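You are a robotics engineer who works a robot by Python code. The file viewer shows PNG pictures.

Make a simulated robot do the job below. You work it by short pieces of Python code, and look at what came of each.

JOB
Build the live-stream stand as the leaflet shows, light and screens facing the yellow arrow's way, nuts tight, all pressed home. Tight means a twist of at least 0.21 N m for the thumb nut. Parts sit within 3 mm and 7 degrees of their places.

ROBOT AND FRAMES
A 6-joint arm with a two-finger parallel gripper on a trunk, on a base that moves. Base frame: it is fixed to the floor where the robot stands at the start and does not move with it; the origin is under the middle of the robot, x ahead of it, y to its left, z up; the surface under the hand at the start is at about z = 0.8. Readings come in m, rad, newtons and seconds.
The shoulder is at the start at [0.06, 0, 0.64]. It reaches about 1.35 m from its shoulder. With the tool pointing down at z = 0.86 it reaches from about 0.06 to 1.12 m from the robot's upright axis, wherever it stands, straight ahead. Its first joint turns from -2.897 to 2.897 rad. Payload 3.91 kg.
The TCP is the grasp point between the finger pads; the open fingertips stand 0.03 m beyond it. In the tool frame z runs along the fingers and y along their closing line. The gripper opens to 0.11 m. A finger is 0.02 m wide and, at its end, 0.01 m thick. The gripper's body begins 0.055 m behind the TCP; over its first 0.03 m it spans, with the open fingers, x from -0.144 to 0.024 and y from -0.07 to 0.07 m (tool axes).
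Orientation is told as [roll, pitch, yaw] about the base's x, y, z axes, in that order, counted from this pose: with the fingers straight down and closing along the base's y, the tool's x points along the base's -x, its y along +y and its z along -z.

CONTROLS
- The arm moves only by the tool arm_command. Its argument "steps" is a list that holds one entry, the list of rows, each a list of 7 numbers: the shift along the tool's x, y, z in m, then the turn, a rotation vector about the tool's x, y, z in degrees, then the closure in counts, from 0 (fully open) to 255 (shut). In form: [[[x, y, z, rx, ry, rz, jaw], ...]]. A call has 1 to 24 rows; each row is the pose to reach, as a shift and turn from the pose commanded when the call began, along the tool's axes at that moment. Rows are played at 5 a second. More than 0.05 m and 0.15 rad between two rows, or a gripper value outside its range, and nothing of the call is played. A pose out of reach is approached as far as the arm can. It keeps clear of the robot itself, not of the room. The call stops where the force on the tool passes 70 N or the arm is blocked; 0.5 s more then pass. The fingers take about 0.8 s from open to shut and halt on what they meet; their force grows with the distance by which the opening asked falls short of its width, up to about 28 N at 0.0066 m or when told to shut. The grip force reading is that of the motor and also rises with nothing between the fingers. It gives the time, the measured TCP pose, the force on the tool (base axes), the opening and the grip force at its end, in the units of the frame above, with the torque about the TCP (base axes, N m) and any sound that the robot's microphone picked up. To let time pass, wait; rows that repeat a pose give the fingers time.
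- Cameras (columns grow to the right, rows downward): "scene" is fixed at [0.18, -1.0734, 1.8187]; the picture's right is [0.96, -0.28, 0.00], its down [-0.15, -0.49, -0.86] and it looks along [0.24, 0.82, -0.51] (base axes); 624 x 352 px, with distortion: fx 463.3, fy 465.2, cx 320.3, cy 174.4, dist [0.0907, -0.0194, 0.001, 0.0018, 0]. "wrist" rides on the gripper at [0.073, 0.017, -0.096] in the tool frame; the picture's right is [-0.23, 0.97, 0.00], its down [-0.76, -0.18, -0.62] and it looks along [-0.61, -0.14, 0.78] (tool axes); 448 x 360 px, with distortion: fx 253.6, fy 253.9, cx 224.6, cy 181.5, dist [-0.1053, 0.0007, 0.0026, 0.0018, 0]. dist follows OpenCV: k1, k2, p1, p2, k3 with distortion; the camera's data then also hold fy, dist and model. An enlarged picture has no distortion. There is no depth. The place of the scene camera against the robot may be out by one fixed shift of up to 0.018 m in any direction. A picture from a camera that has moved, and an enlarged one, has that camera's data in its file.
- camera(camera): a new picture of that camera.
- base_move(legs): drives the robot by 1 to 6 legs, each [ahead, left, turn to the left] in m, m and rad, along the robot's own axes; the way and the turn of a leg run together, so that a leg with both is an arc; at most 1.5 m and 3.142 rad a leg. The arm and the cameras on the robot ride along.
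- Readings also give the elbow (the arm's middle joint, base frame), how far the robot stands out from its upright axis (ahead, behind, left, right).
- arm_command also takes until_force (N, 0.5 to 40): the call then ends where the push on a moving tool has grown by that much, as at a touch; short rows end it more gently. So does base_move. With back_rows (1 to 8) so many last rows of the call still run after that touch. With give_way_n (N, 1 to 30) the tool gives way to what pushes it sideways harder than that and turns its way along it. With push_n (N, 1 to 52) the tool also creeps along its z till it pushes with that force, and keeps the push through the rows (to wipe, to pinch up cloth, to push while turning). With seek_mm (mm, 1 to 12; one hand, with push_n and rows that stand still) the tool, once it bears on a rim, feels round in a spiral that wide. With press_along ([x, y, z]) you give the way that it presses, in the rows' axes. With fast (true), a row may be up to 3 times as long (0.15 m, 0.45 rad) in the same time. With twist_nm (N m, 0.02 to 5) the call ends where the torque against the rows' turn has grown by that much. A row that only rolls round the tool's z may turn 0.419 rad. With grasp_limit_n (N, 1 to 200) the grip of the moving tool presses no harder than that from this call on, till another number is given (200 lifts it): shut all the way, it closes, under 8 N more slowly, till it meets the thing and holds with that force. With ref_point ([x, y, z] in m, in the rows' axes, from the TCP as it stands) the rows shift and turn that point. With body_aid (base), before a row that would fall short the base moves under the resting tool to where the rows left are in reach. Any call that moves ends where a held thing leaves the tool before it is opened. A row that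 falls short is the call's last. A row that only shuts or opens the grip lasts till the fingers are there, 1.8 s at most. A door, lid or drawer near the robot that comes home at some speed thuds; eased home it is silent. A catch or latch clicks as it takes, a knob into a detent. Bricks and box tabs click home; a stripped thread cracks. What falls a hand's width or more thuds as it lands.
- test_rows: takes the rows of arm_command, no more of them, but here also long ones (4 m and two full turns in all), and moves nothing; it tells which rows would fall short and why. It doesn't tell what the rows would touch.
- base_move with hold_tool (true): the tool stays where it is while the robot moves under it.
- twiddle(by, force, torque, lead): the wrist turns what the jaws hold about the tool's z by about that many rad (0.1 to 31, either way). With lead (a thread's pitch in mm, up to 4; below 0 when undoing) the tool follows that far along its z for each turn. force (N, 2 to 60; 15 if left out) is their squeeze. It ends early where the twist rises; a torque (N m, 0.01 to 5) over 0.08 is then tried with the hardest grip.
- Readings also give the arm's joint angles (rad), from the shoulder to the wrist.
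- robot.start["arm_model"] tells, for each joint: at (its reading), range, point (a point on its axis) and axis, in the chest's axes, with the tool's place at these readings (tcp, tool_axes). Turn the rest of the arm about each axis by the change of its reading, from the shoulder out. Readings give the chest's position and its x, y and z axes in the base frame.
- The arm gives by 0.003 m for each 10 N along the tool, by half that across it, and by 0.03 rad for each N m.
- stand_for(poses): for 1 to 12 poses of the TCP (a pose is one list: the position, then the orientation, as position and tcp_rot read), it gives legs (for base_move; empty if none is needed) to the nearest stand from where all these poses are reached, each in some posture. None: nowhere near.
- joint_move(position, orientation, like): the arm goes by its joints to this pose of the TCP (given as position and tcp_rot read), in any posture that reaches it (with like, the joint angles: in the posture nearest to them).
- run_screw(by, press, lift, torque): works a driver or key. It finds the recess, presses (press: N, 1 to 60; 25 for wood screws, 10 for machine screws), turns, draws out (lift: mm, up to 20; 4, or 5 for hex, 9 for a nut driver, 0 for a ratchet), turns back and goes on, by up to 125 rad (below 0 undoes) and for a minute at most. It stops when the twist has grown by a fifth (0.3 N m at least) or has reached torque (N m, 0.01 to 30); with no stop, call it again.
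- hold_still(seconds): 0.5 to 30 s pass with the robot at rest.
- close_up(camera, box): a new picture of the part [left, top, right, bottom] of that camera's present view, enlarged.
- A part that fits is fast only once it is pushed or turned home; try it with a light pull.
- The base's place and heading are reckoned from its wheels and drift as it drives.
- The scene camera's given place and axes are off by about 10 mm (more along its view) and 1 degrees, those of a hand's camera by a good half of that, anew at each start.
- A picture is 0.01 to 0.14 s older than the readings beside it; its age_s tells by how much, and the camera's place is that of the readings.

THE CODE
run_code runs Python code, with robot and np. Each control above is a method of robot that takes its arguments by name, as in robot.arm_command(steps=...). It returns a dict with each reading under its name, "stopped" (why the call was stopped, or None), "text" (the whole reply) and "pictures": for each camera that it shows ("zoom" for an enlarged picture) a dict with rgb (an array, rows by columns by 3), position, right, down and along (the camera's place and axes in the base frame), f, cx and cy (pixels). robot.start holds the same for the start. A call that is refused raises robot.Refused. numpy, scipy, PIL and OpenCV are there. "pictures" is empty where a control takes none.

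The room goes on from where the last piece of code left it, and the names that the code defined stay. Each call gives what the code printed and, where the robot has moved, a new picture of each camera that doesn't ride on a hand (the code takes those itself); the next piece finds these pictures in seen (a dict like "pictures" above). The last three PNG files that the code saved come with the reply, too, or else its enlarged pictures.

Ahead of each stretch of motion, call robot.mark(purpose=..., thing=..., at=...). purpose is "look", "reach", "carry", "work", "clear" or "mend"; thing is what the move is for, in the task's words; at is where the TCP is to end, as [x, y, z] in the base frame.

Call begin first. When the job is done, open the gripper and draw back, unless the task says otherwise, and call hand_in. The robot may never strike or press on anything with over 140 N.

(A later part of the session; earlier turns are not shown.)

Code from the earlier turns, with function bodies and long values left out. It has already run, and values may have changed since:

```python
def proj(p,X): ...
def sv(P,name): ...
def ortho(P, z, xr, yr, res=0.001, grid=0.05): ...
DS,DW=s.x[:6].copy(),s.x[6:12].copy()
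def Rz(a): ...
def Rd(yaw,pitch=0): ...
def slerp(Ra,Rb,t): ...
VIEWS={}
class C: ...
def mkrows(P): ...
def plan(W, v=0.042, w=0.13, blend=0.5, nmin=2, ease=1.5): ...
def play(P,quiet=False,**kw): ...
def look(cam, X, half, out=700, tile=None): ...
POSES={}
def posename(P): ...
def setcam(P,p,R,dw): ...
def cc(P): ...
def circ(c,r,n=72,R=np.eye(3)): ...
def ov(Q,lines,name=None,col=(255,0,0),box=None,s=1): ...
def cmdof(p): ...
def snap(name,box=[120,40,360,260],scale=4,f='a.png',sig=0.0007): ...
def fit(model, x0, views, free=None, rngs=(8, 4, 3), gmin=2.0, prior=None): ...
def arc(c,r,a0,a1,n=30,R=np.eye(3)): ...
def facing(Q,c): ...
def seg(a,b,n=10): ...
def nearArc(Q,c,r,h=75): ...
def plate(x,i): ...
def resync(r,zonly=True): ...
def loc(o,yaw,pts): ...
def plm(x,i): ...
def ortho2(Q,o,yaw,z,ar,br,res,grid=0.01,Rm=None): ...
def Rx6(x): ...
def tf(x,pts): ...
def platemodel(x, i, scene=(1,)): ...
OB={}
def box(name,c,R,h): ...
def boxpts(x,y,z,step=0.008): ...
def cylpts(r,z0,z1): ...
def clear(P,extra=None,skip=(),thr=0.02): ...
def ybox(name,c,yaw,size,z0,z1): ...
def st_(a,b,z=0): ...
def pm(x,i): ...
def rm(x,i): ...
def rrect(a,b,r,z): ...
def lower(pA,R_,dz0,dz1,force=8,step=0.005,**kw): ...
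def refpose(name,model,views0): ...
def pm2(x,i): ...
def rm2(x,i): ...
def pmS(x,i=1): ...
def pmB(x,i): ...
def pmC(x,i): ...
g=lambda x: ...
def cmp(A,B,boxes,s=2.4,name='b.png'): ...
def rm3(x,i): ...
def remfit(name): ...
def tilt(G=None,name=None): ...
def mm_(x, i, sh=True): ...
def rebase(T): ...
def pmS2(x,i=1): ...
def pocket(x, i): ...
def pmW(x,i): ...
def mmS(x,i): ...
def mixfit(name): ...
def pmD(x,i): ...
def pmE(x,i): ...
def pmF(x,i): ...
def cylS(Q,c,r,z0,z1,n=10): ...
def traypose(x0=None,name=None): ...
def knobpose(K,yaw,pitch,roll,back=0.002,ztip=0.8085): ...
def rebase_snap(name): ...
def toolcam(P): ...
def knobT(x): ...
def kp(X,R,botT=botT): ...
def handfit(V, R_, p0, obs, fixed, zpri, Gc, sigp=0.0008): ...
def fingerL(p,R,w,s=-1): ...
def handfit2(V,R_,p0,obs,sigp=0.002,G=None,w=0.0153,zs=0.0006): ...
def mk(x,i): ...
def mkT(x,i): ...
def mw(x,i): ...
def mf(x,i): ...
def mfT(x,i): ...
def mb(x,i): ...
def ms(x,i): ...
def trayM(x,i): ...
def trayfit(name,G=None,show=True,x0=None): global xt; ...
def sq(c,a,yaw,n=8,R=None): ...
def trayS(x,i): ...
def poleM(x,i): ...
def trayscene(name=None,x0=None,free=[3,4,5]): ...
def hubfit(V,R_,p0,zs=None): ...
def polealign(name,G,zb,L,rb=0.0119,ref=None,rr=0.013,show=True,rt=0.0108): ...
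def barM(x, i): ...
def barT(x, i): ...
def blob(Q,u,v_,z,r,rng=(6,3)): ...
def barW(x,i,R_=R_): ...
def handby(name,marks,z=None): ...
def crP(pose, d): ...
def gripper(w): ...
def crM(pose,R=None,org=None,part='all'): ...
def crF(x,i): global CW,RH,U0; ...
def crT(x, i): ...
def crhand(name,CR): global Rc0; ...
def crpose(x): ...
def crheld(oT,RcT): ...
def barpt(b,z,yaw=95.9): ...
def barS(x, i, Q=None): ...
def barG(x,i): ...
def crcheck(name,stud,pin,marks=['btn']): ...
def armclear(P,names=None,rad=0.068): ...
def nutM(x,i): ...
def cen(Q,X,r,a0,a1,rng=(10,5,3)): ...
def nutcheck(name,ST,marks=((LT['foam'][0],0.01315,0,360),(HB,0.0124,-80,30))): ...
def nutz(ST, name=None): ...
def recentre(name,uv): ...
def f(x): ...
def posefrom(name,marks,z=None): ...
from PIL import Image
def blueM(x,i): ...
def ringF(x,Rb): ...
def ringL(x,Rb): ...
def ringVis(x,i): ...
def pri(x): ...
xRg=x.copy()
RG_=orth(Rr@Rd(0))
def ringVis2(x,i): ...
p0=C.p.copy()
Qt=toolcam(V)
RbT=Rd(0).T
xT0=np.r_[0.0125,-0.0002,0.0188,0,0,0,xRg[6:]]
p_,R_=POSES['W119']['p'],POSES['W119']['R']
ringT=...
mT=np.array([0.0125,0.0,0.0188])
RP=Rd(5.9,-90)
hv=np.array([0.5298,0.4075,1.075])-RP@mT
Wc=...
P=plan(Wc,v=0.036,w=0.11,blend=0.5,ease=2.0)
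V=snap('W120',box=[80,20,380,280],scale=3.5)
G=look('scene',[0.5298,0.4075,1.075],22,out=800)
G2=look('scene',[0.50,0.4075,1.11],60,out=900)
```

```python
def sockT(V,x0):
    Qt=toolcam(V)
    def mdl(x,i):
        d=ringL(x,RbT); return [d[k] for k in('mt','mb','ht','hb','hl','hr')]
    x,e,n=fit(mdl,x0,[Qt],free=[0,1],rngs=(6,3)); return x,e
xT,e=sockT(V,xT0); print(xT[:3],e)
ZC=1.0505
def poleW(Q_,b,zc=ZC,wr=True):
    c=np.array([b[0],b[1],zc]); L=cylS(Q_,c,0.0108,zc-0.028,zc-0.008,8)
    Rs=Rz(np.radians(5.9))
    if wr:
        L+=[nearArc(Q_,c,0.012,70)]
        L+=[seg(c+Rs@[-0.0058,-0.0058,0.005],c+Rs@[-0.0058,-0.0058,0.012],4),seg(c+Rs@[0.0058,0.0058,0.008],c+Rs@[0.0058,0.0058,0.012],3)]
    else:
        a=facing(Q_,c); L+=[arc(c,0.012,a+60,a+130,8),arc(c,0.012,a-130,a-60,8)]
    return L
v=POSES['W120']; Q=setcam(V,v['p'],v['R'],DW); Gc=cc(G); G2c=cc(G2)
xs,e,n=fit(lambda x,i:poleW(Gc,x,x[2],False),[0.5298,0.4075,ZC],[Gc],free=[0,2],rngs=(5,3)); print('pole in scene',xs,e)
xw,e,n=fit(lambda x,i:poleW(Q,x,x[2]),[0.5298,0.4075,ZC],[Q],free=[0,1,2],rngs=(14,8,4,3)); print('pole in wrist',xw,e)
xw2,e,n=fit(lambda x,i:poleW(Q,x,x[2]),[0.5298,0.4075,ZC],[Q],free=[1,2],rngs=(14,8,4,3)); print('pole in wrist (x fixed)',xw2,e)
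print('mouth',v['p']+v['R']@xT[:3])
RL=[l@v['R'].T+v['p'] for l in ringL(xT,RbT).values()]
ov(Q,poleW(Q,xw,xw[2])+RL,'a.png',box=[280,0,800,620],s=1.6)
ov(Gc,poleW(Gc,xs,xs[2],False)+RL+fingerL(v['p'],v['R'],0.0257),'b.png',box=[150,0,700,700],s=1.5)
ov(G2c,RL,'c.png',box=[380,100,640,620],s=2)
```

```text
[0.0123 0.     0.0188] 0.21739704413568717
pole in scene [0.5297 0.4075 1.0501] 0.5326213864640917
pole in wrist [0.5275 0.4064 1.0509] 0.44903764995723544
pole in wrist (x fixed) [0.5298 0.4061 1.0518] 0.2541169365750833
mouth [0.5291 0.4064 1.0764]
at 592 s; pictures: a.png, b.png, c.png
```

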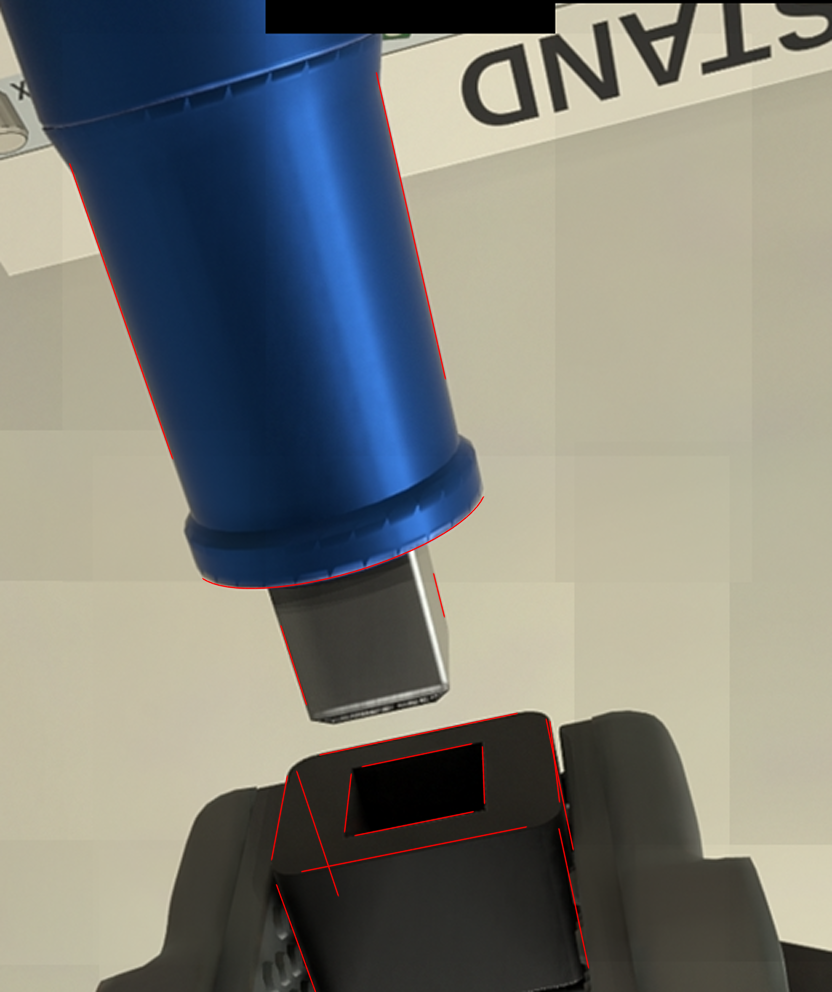

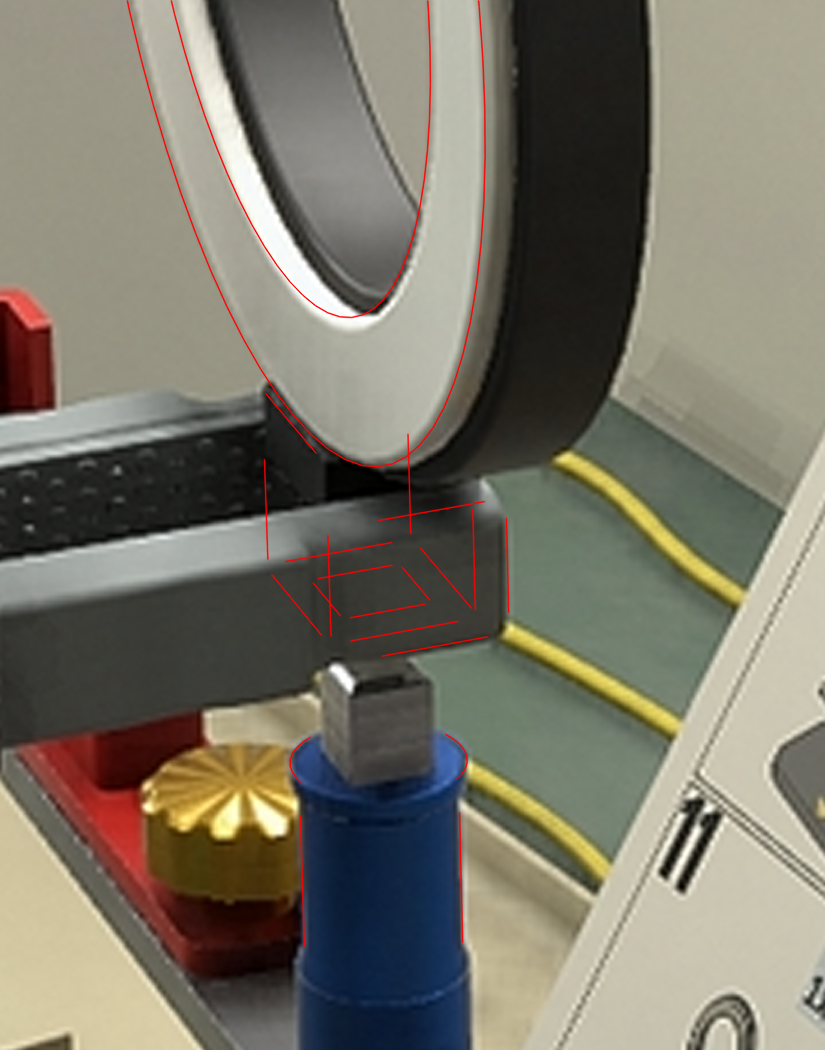

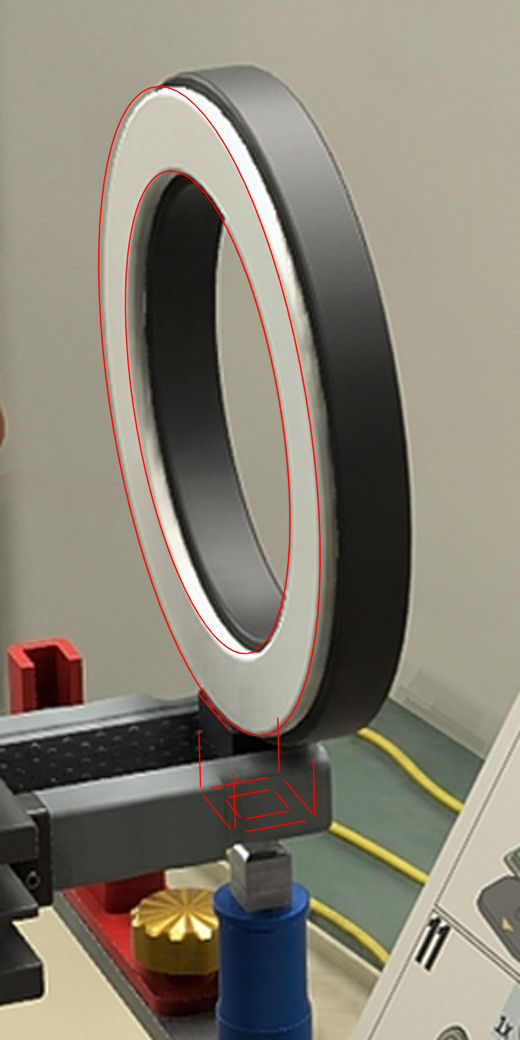

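```python
def ringcheck(name):
    V=snap(name,box=[130,20,330,220],scale=4,f=None); G=look('scene',[0.5298,0.4075,1.075],22,out=800)
    v=POSES[name]; Q=setcam(V,v['p'],v['R'],DW); Gc=cc(G)
    xs,e,n=fit(lambda x,i:poleW(Gc,x,x[2],False)[:2],[0.5298,0.4075,ZC],[Gc],free=[0],rngs=(5,3))
    xw,e,n=fit(lambda x,i:poleW(Q,x,x[2]),[0.5298,0.4070,ZC+0.001],[Q],free=[1,2],rngs=(14,8,4,3))
    ph=v['p']+[0,0.4075-xw[1],0]
    xf,e2,n=fit(lambda x,i:[fingerL(x,v['R'],0.0257)[2]],ph,[Gc],free=[0],rngs=(8,4,3))
    xf2,e3,n=fit(lambda x,i:[fingerL(x,v['R'],0.0257)[0]],xf,[Gc],free=[2],rngs=(8,4,3))
    m=xf+v['R']@xT[:3]; print('pole scene x',xs[0],'wrist',xw,'hand',ph,'by finger',xf,xf2[2],'mouth-pole mm',np.round((m-[xs[0],0.4075,xw[2]])*1000,2))
    RL=[l@v['R'].T+v['p'] for l in ringL(xT,RbT).values()]
    ov(Q,poleW(Q,xw,xw[2])+RL,'a.png'); ov(Gc,poleW(Gc,xs,xs[2],False)+fingerL(xf,v['R'],0.0257),'b.png',box=[150,100,700,700],s=1.5)
p0=C.p.copy()
P=plan([(p0+[0.0002,0.0,-0.0075],Rd(5.8,-90),255)],v=0.003,ease=1.0); P.append(P[-1])
r=play(P)
ringcheck('W121')
```

```text
t 593.8 pos [0.5117 0.4051 1.0806] rpy [ 135.56  -89.67 -129.6 ] F [-0.7, 0.3, -0.5] T [0.02, 0.0, -0.05] w 0.0257 gf 28.2 stop: None
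    joints allow a turn about the tool's z of: [0.873, -5.061]
    rows 5 meas-cmd mm/deg [ 0.4  -0.47  0.6   0.26 -0.21  0.16]
W121 cam-cmd [0.9 0.1 1.1] [ 0.37 -0.25  0.29]
pole scene x 0.5297189598406273 wrist [0.5298 0.4067 1.0513] hand [0.512  0.4062 1.0808] by finger [0.5118 0.4062 1.0808] 1.0798785053214424 mouth-pole mm [ 0.87  0.83 17.41]
at 594 s; pictures: scene, a.png, b.png
```

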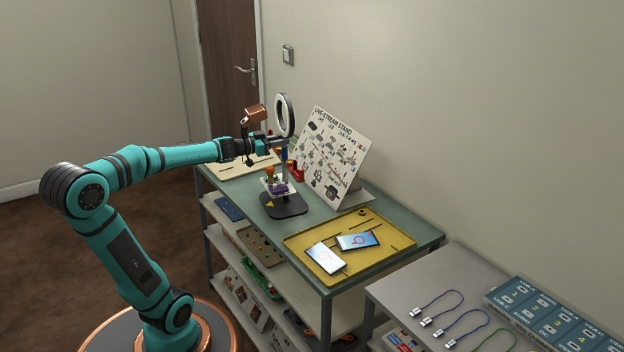

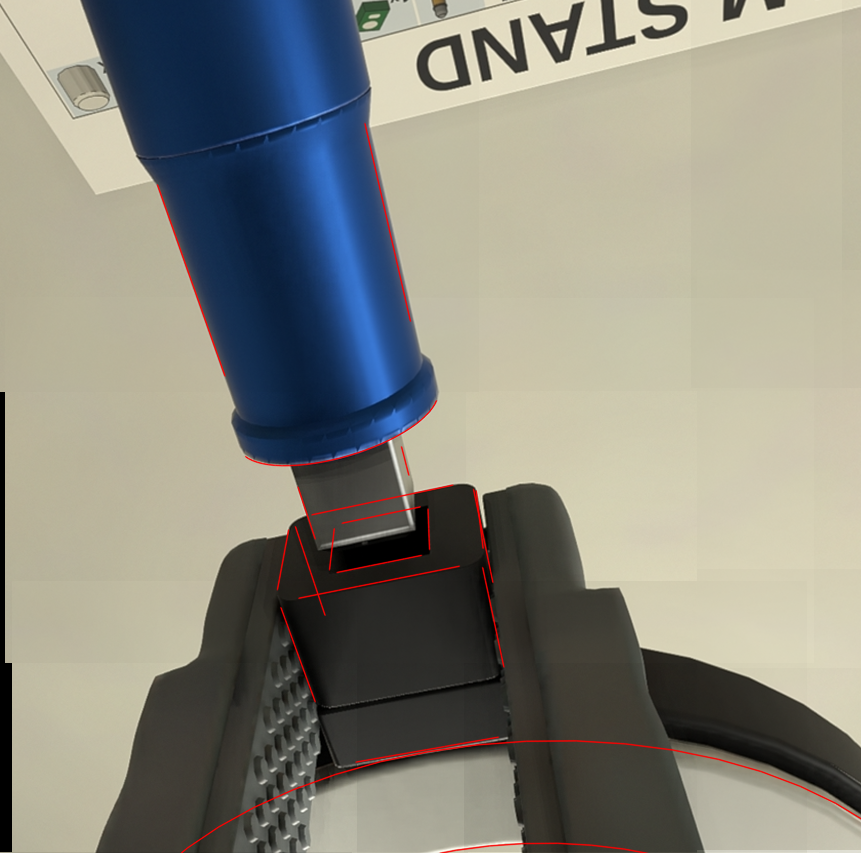

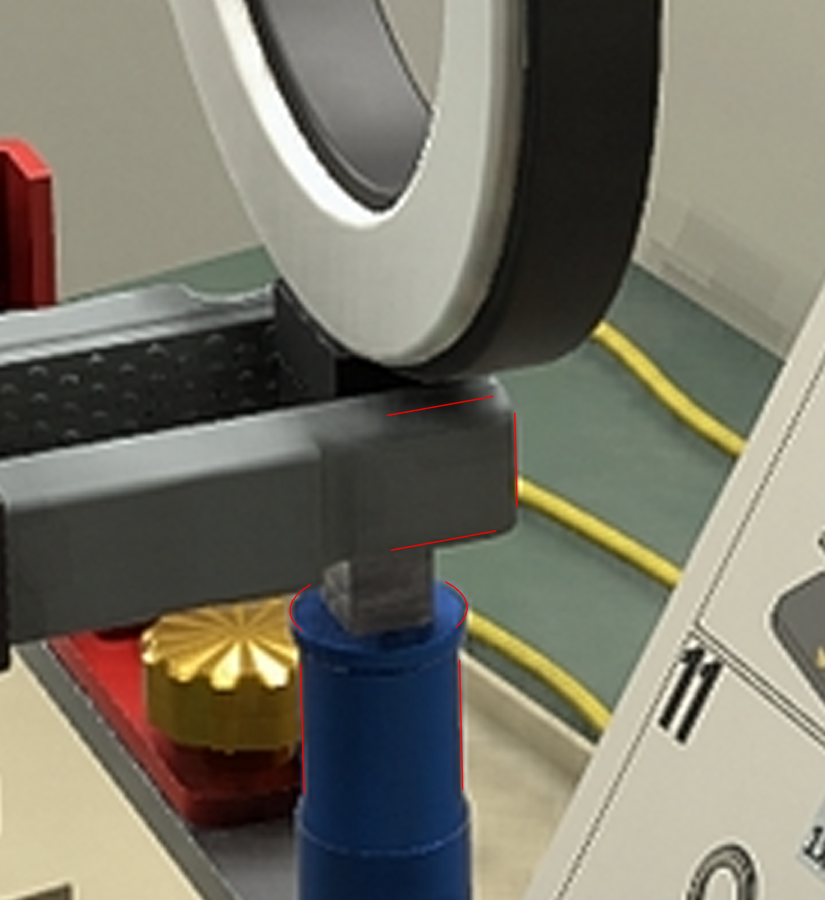

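```python
robot.mark(purpose='work',thing='ring light',at=[0.511,0.4056,1.063])
p0=C.p.copy(); RP2=Rd(5.7,-90); c=np.array([-0.0008,-0.0005,0])
zs=np.r_[0.0005,0.001,0.002,0.003,0.0045,0.006,0.0075,0.009,0.0105,0.012,0.0135,0.015,np.arange(0.016,0.0245,0.0008)]
P=[(p0+c*min(1,z/0.001)-[0,0,z],RP2,255) for z in zs]; print(len(P))
r=play(P,until_force=16)
G=look('scene',[0.5298,0.4075,1.075],22,out=800); sv(G,'b.png')
V=snap('W122',box=[130,20,330,220],scale=4)
```

```text
23
t 598.2 pos [0.5103 0.405  1.064 ] rpy [ 149.14  -89.38 -143.01] F [-2.3, -0.6, -5.2] T [0.0, 0.06, -0.03] w 0.0257 gf 27.7 stop: stopped in row 19: the force on the tool changed by as much as was asked; the commanded pose now lies on the row's line, as far along as the tool got
    joints allow a turn about the tool's z of: [0.873, -5.061] | stopped in row 19: the force on the tool changed by as much as was asked; the commanded pose now lies on the row's line, as far along as the tool got
    rows 23 meas-cmd mm/deg [-0.2  -0.07  8.    0.37 -0.5   0.43]
W122 cam-cmd [ 1.8 -0.6 10.4] [ 0.42 -0.48  0.48]
at 598 s; pictures: scene, b.png, a.png
```

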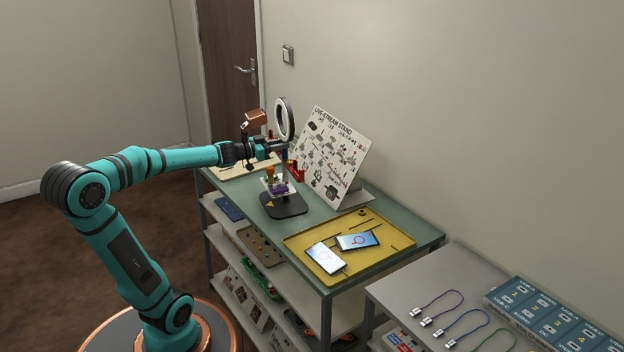

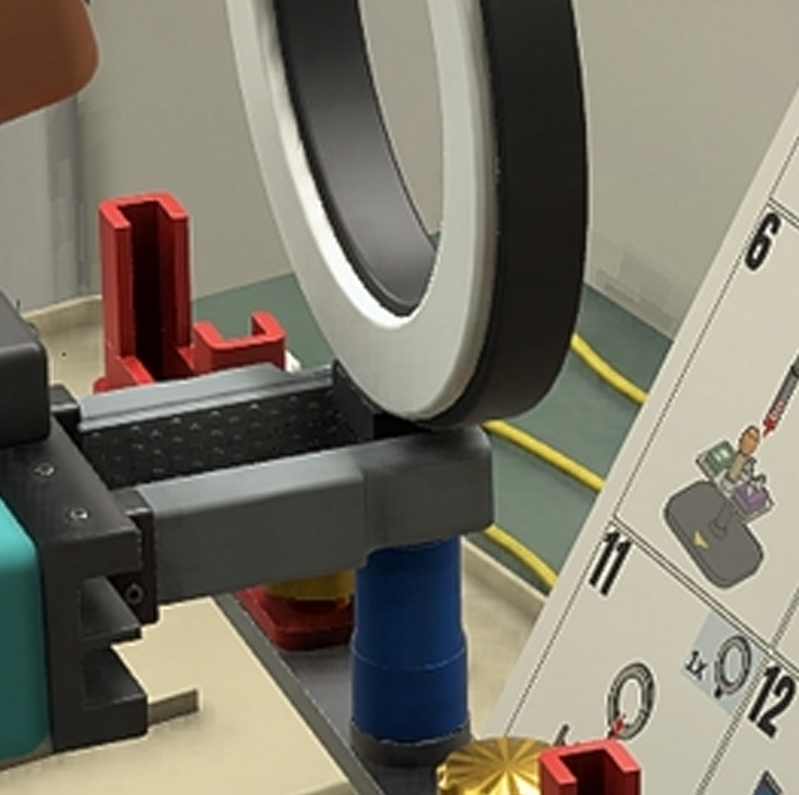

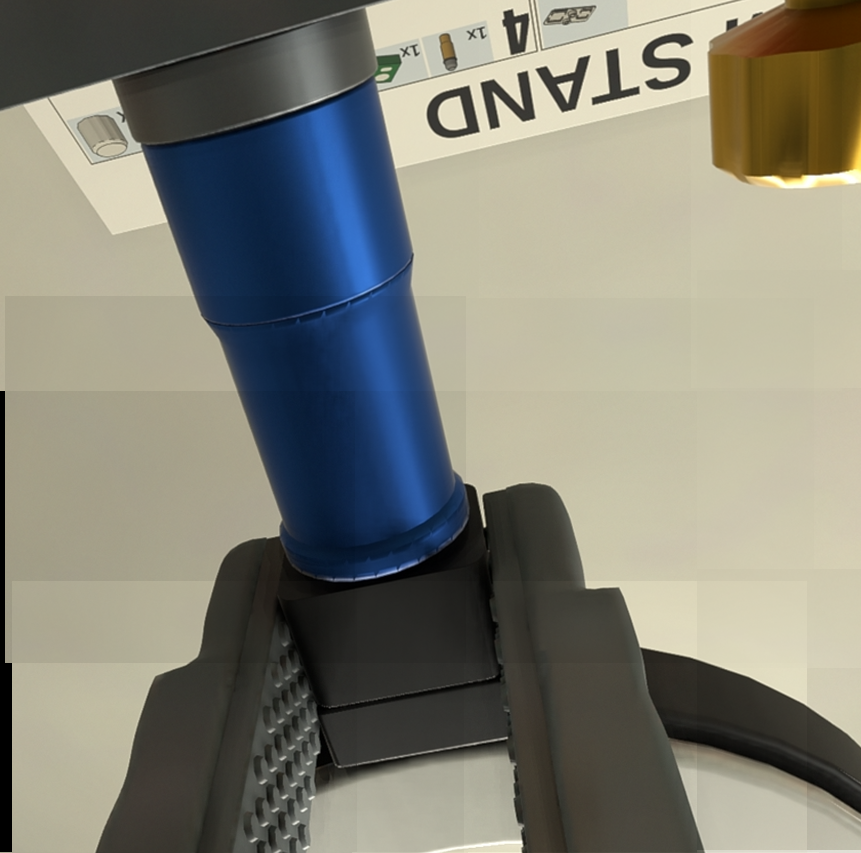

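```python
print(r['text'])
v=POSES['W122']; Q=setcam(V,v['p'],v['R'],DW); print(v['p'])
xT2,e=sockT(V,xT); print('socket in tool',xT2[:3],e)
def pw(x): 
    c=np.array([x[0],x[1],x[2]]); return cylS(Q,c,0.0108,x[2]-0.028,x[2]-0.008,8)+[nearArc(Q,c,0.012,70)]
m=v['p']+v['R']@xT2[:3]
xw,e,n=fit(lambda x,i:pw(x),m,[Q],free=[1,2],rngs=(8,4,3)); print('collar - mouth',(xw-m)*1000,e)
ov(Q,pw(xw)+[l@v['R'].T+v['p'] for l in ringL(xT2,RbT).values()],'a.png',box=[230,420,560,720],s=3)
Gs=look('scene',[0.5298,0.4075,0.93],45,out=1000); sv(Gs,'b.png')
```

```text
t: 598.2
position: [0.5103, 0.405, 1.064]
tcp_rot: [2.603, -1.56, -2.496]
force: [-2.3, -0.6, -5.2]
wrist_torque: [0.0, 0.06, -0.03]
gripper_width: 0.0257
finger_force: 27.7
joint angles: [-0.742, -0.394, 0.0, 2.309, -2.018, 0.714, 2.133]
elbow: [-0.084, 0.0223, 1.2062]
joints allow a turn about the tool's z of: [0.873, -5.061]
robot x, y, heading: [-0.007, 0.1474, -0.003]
stands out: [0.552, 0.305, 0.307, 0.305]
chest position: [0.0508, 0.1499, 0.6401]
chest axes: [[1.0, -0.0027, -0.0011], [0.0027, 1.0, -0.0002], [0.0011, 0.0002, 1.0]]
stopped in row 19: the force on the tool changed by as much as was asked; the commanded pose now lies on the row's line, as far along as the tool got
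[0.5113 0.4047 1.0652]
socket in tool [0.0119 0.0006 0.0188] 0.13212579921018094
collar - mouth [ 0.     -0.3785 -0.8843] 1.9646114301368143
at 598 s; pictures: a.png, b.png
```

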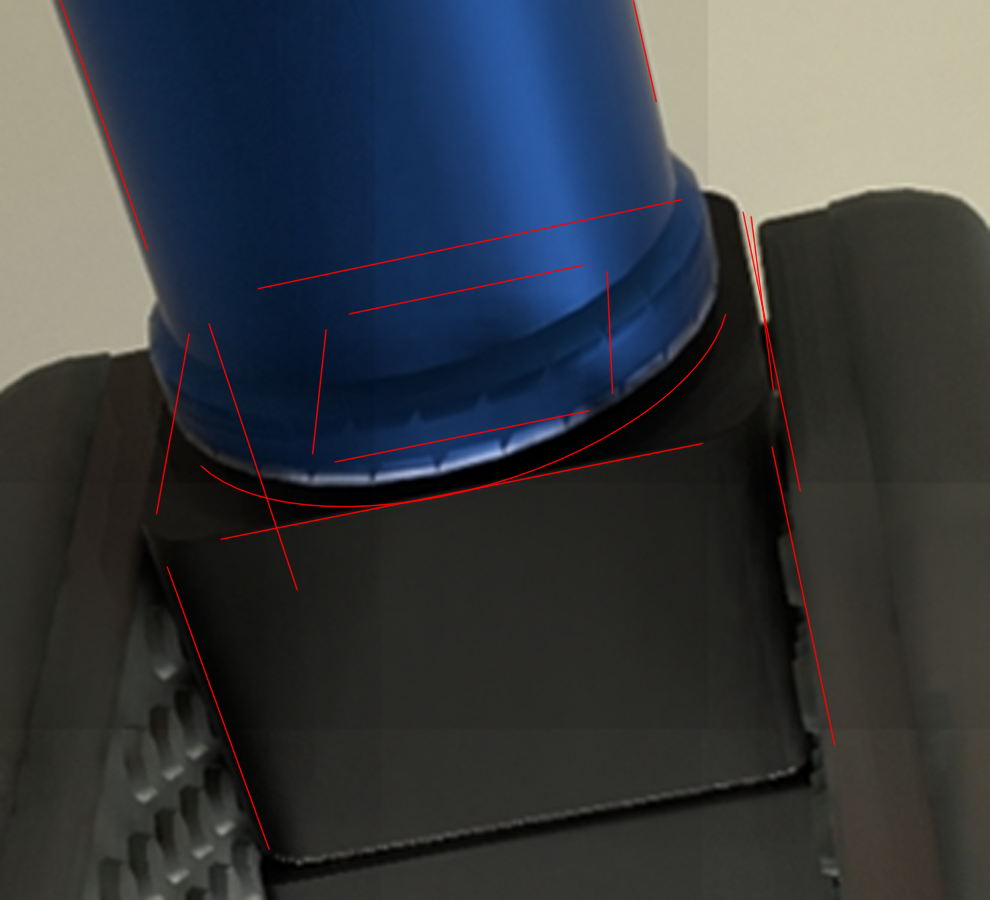

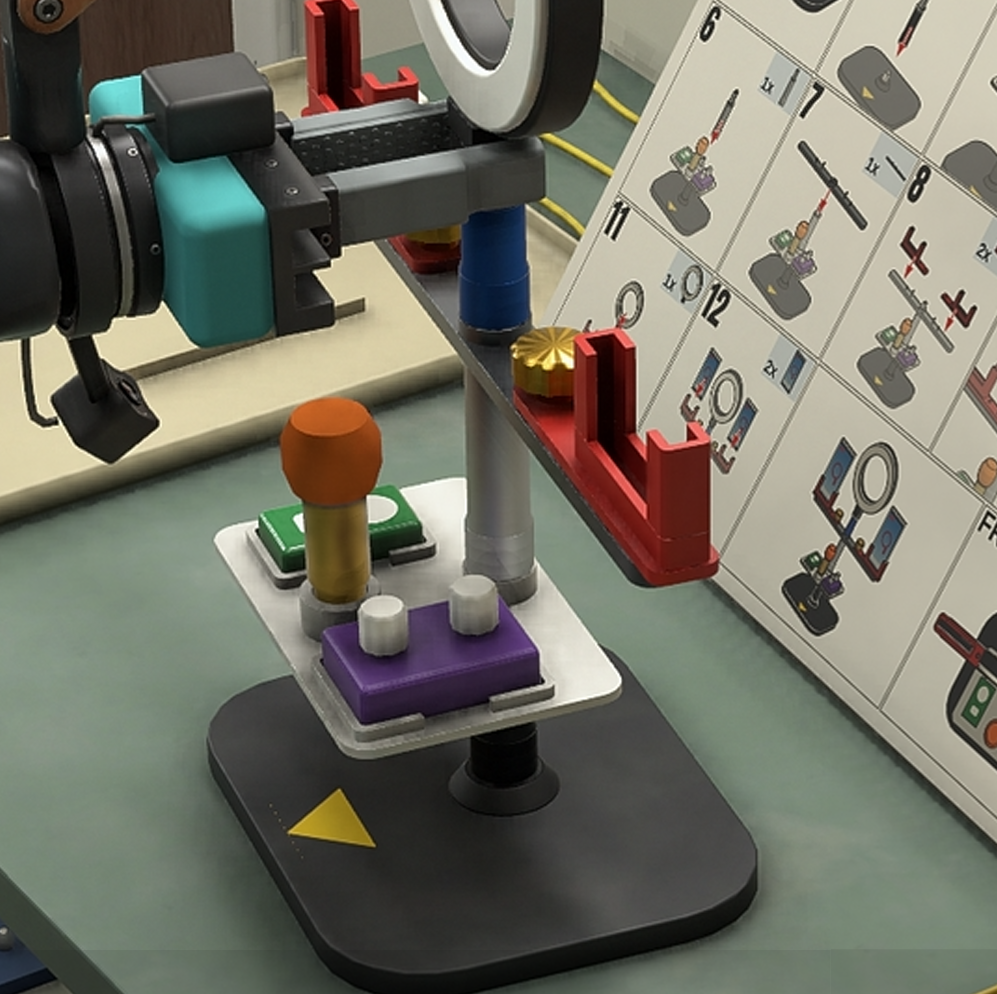

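```python
C.p=np.array([C.p[0],C.p[1],1.0652]); p0=C.p.copy(); c=np.array([-0.0009,0.0001,0]); RP3=Rd(5.5,-89.7)
zs=np.r_[0.0004,0.0008,0.0012,np.arange(0.0018,0.0115,0.0005)]
P=[(p0+c*min(1,z/0.0012)-[0,0,z],slerp(RP2,RP3,min(1,z/0.0012)),255) for z in zs]; print(len(P))
r=play(P,until_force=27)
G=look('scene',[0.5298,0.4075,1.075],22,out=800); sv(G,'b.png')
V=snap('W123',box=[130,20,330,220],scale=4)
```

```text
23
t 602.9 pos [0.509  0.4046 1.0629] rpy [ 169.77  -89.38 -164.04] F [0.4, 1.1, 23.6] T [0.03, -0.32, 0.01] w 0.0257 gf 27.8 stop: None
    joints allow a turn about the tool's z of: [0.873, -5.061] | heard: snap
    rows 23 meas-cmd mm/deg [-0.6  -0.57  9.    0.2  -0.89  0.23]
W123 cam-cmd [ 0.9 -1.1  8.9] [ 0.28 -0.93  0.34]
at 603 s; pictures: scene, b.png, a.png
```

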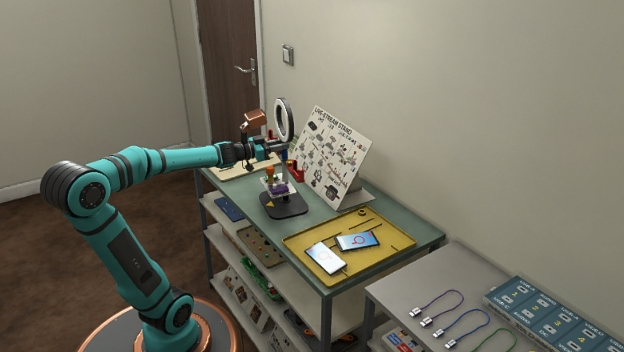

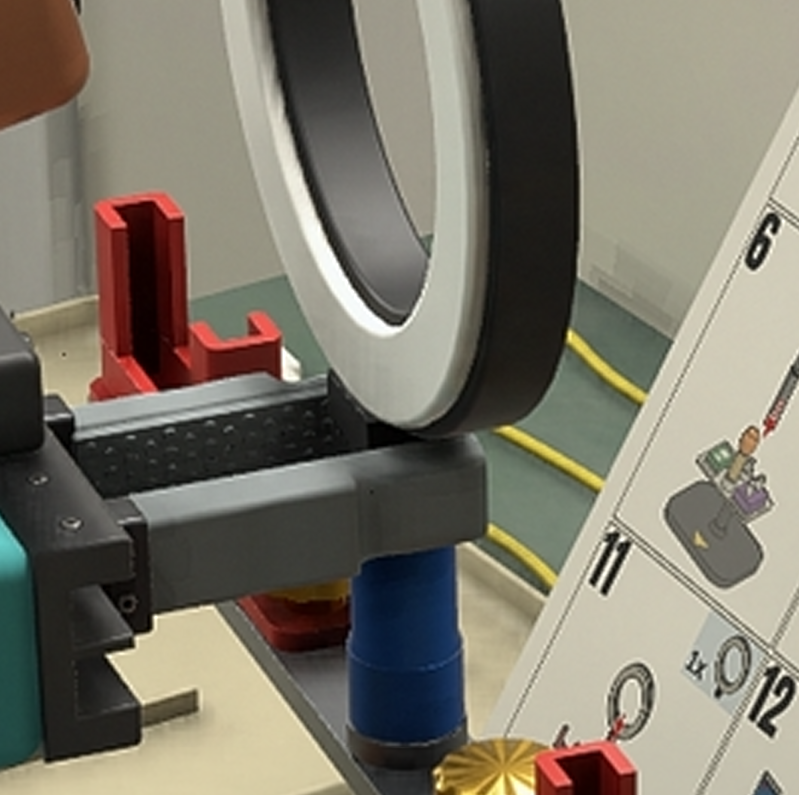

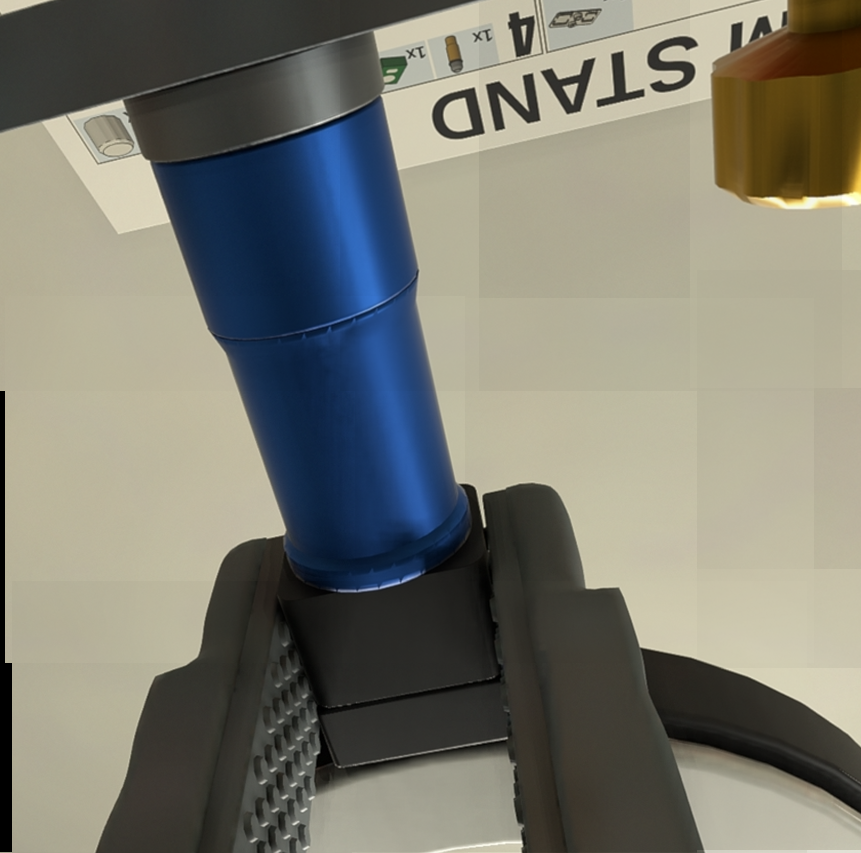

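```python
p0=C.p.copy()
zs=[0.0015,0.0035,0.0055,0.007,0.008,0.0087,0.0094,0.0101,0.0107,0.0107,0.0107]
P=[(p0+[0.0002*min(1,z/0.008),0,z],slerp(RP3,Rd(5.6,-89.9),min(1,z/0.008)),255) for z in zs]
r=play(P)
G=look('scene',[0.5298,0.4075,1.075],22,out=800); sv(G,'b.png')
V=snap('W124',box=[130,20,330,220],scale=4)
```

```text
t 605.2 pos [0.5112 0.4035 1.0628] rpy [ -6.93 -89.44  12.83] F [-0.5, 0.5, -8.0] T [-0.01, 0.07, -0.01] w 0.0257 gf 27.5 stop: None
    mean force: [-0.68, -0.44, -7.81] | joints allow a turn about the tool's z of: [0.873, -5.061]
    rows 11 meas-cmd mm/deg [ 1.4  -1.67 -1.8  -0.11  0.45  0.3 ]
W124 cam-cmd [1.7 0.2 0.1] [-0.02  0.33  0.33]
at 605 s; pictures: scene, b.png, a.png
```

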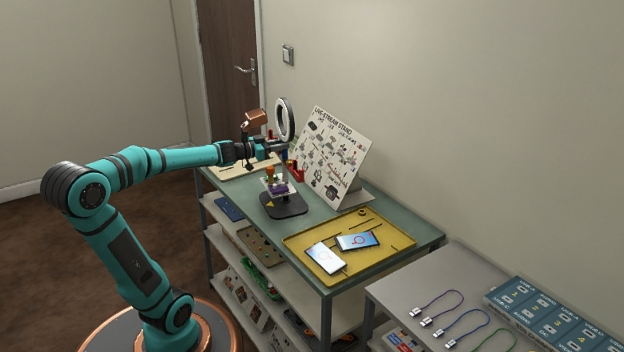

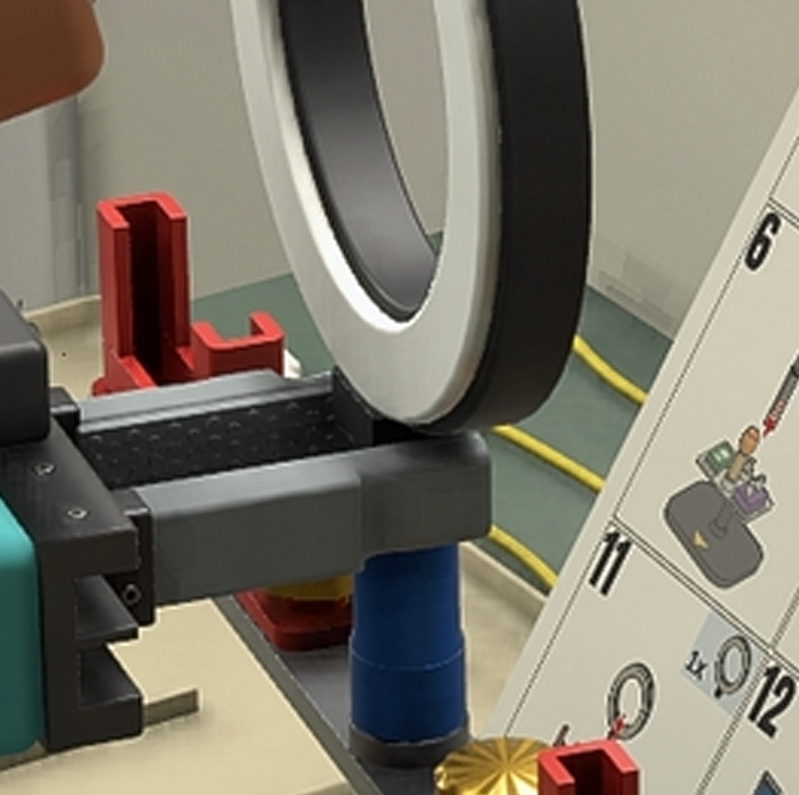

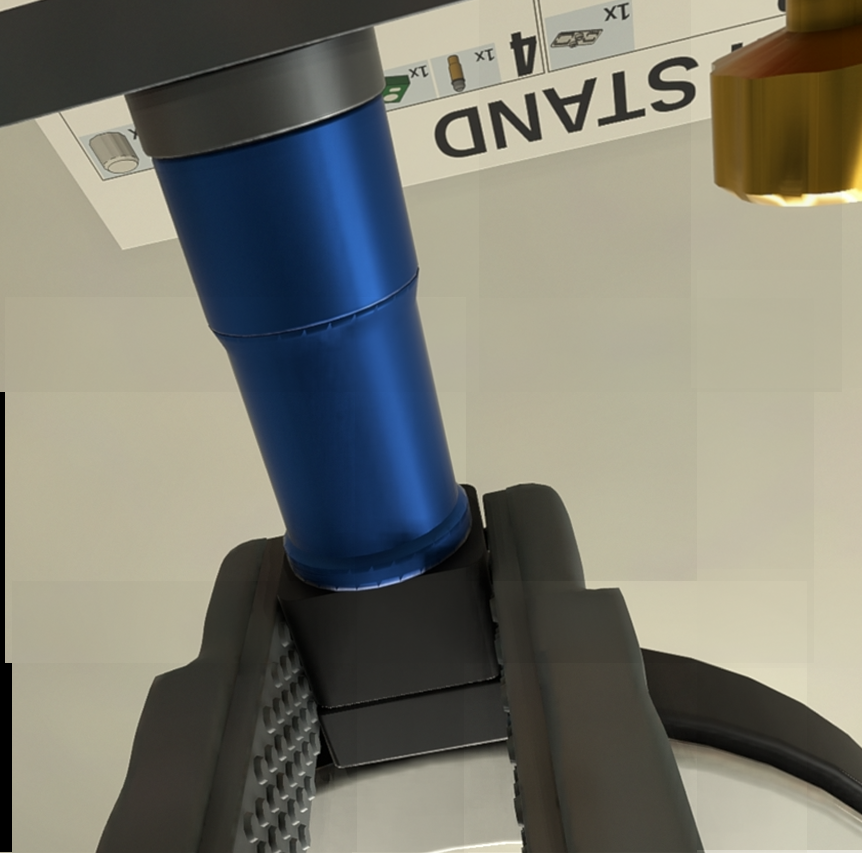

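```python
GP=look('scene',[0.64,0.06,0.815],45,out=1080); sv(GP,'a.png'); GPc=cc(GP)
im=ortho(GPc,0.8165,(0.46,0.82),(-0.10,0.22),res=0.0004); Image.fromarray(im).save('b.png')
for k in VIEWS:
    try:
        v=POSES[k]; Q=setcam(VIEWS[k],v['p'],v['R'],DW); h,w=VIEWS[k]['rgb'].shape[:2]; s=''
        for nm,X in (('p1',[0.704,0.09,0.816]),('p2',[0.57,0.04,0.816])):
            u=proj(Q,X)[0]
            if 0<u[0]<w and 0<u[1]<h and (np.array(X)-Q['position'])@Q['along']>0: s+=' %s %s'%(nm,u.astype(int))
        if s: print(k,np.round(v['p'],3),s)
    except Exception as e: pass
```

```text
W7 [0.529 0.406 0.966]  p1 [1142  875]
W8 [0.498 0.146 0.876]  p2 [1285  357]
W14 [0.528 0.41  0.955]  p1 [1028  923]
W24 [0.729 0.211 0.877]  p1 [ 66 407]
W47 [0.512 0.032 0.867]  p2 [405 593]
W48 [0.513 0.032 0.838]  p2 [406 704]
W71 [ 0.692 -0.022  0.876]  p1 [1030  556]
W72 [ 0.693 -0.024  0.846]  p1 [1110  629]
W73 [ 0.692 -0.023  0.874]  p1 [1039  559]
W77 [0.607 0.184 0.892]  p1 [156 841]
W84 [0.542 0.301 1.067]  p1 [894 746] p2 [631 840]
W85 [0.54  0.3   1.057]  p1 [906 757] p2 [637 852]
W86 [0.541 0.301 1.042]  p1 [914 779] p2 [637 875]
W87 [0.585 0.145 0.867]  p1 [268 796]
W88 [0.584 0.146 0.843]  p1 [ 34 826]
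W89 [0.585 0.146 0.841]  p1 [ 33 828]
W95 [0.534 0.349 1.039]  p2 [1016  720]
W96 [0.536 0.348 1.039]  p2 [1013  712]
W106 [0.523 0.464 1.042]  p2 [979 905]
W108 [0.523 0.465 1.04 ]  p2 [ 52 906]
W109 [0.523 0.465 1.04 ]  p1 [181 930]
W110 [0.523 0.465 1.041]  p2 [ 79 924]
at 605 s; pictures: a.png, b.png
```

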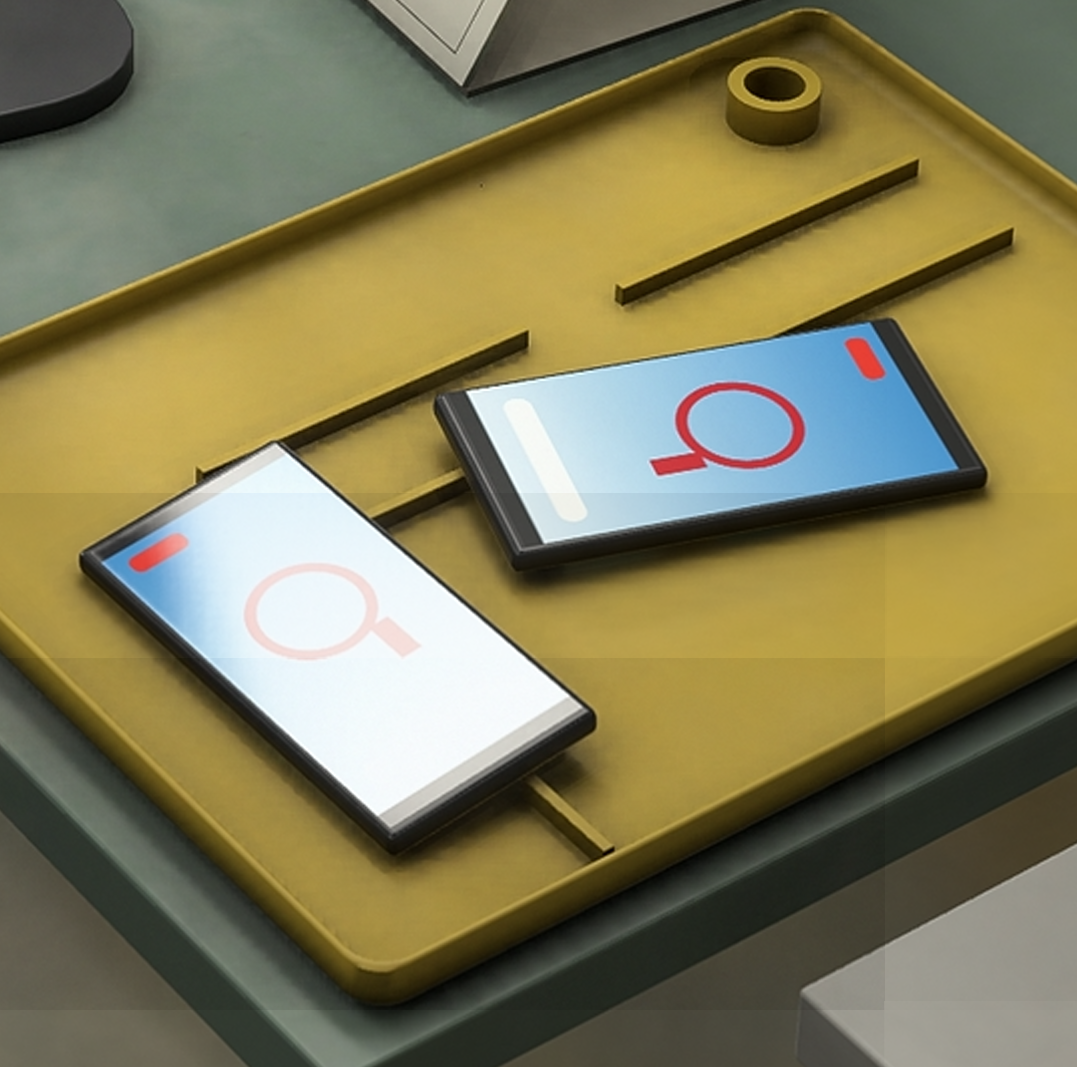

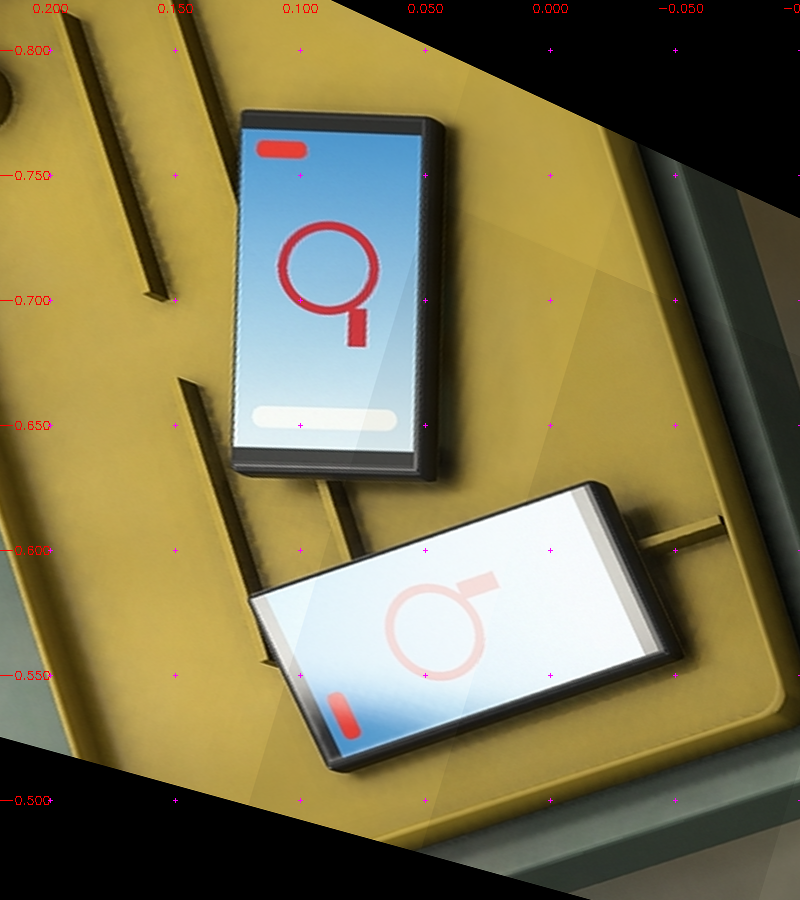

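```python
sv(VIEWS['W71'],'a.png'); sv(VIEWS['W47'],'b.png'); sv(VIEWS['W85'],'c.png')
```

```text
at 605 s; pictures: a.png, b.png, c.png
```

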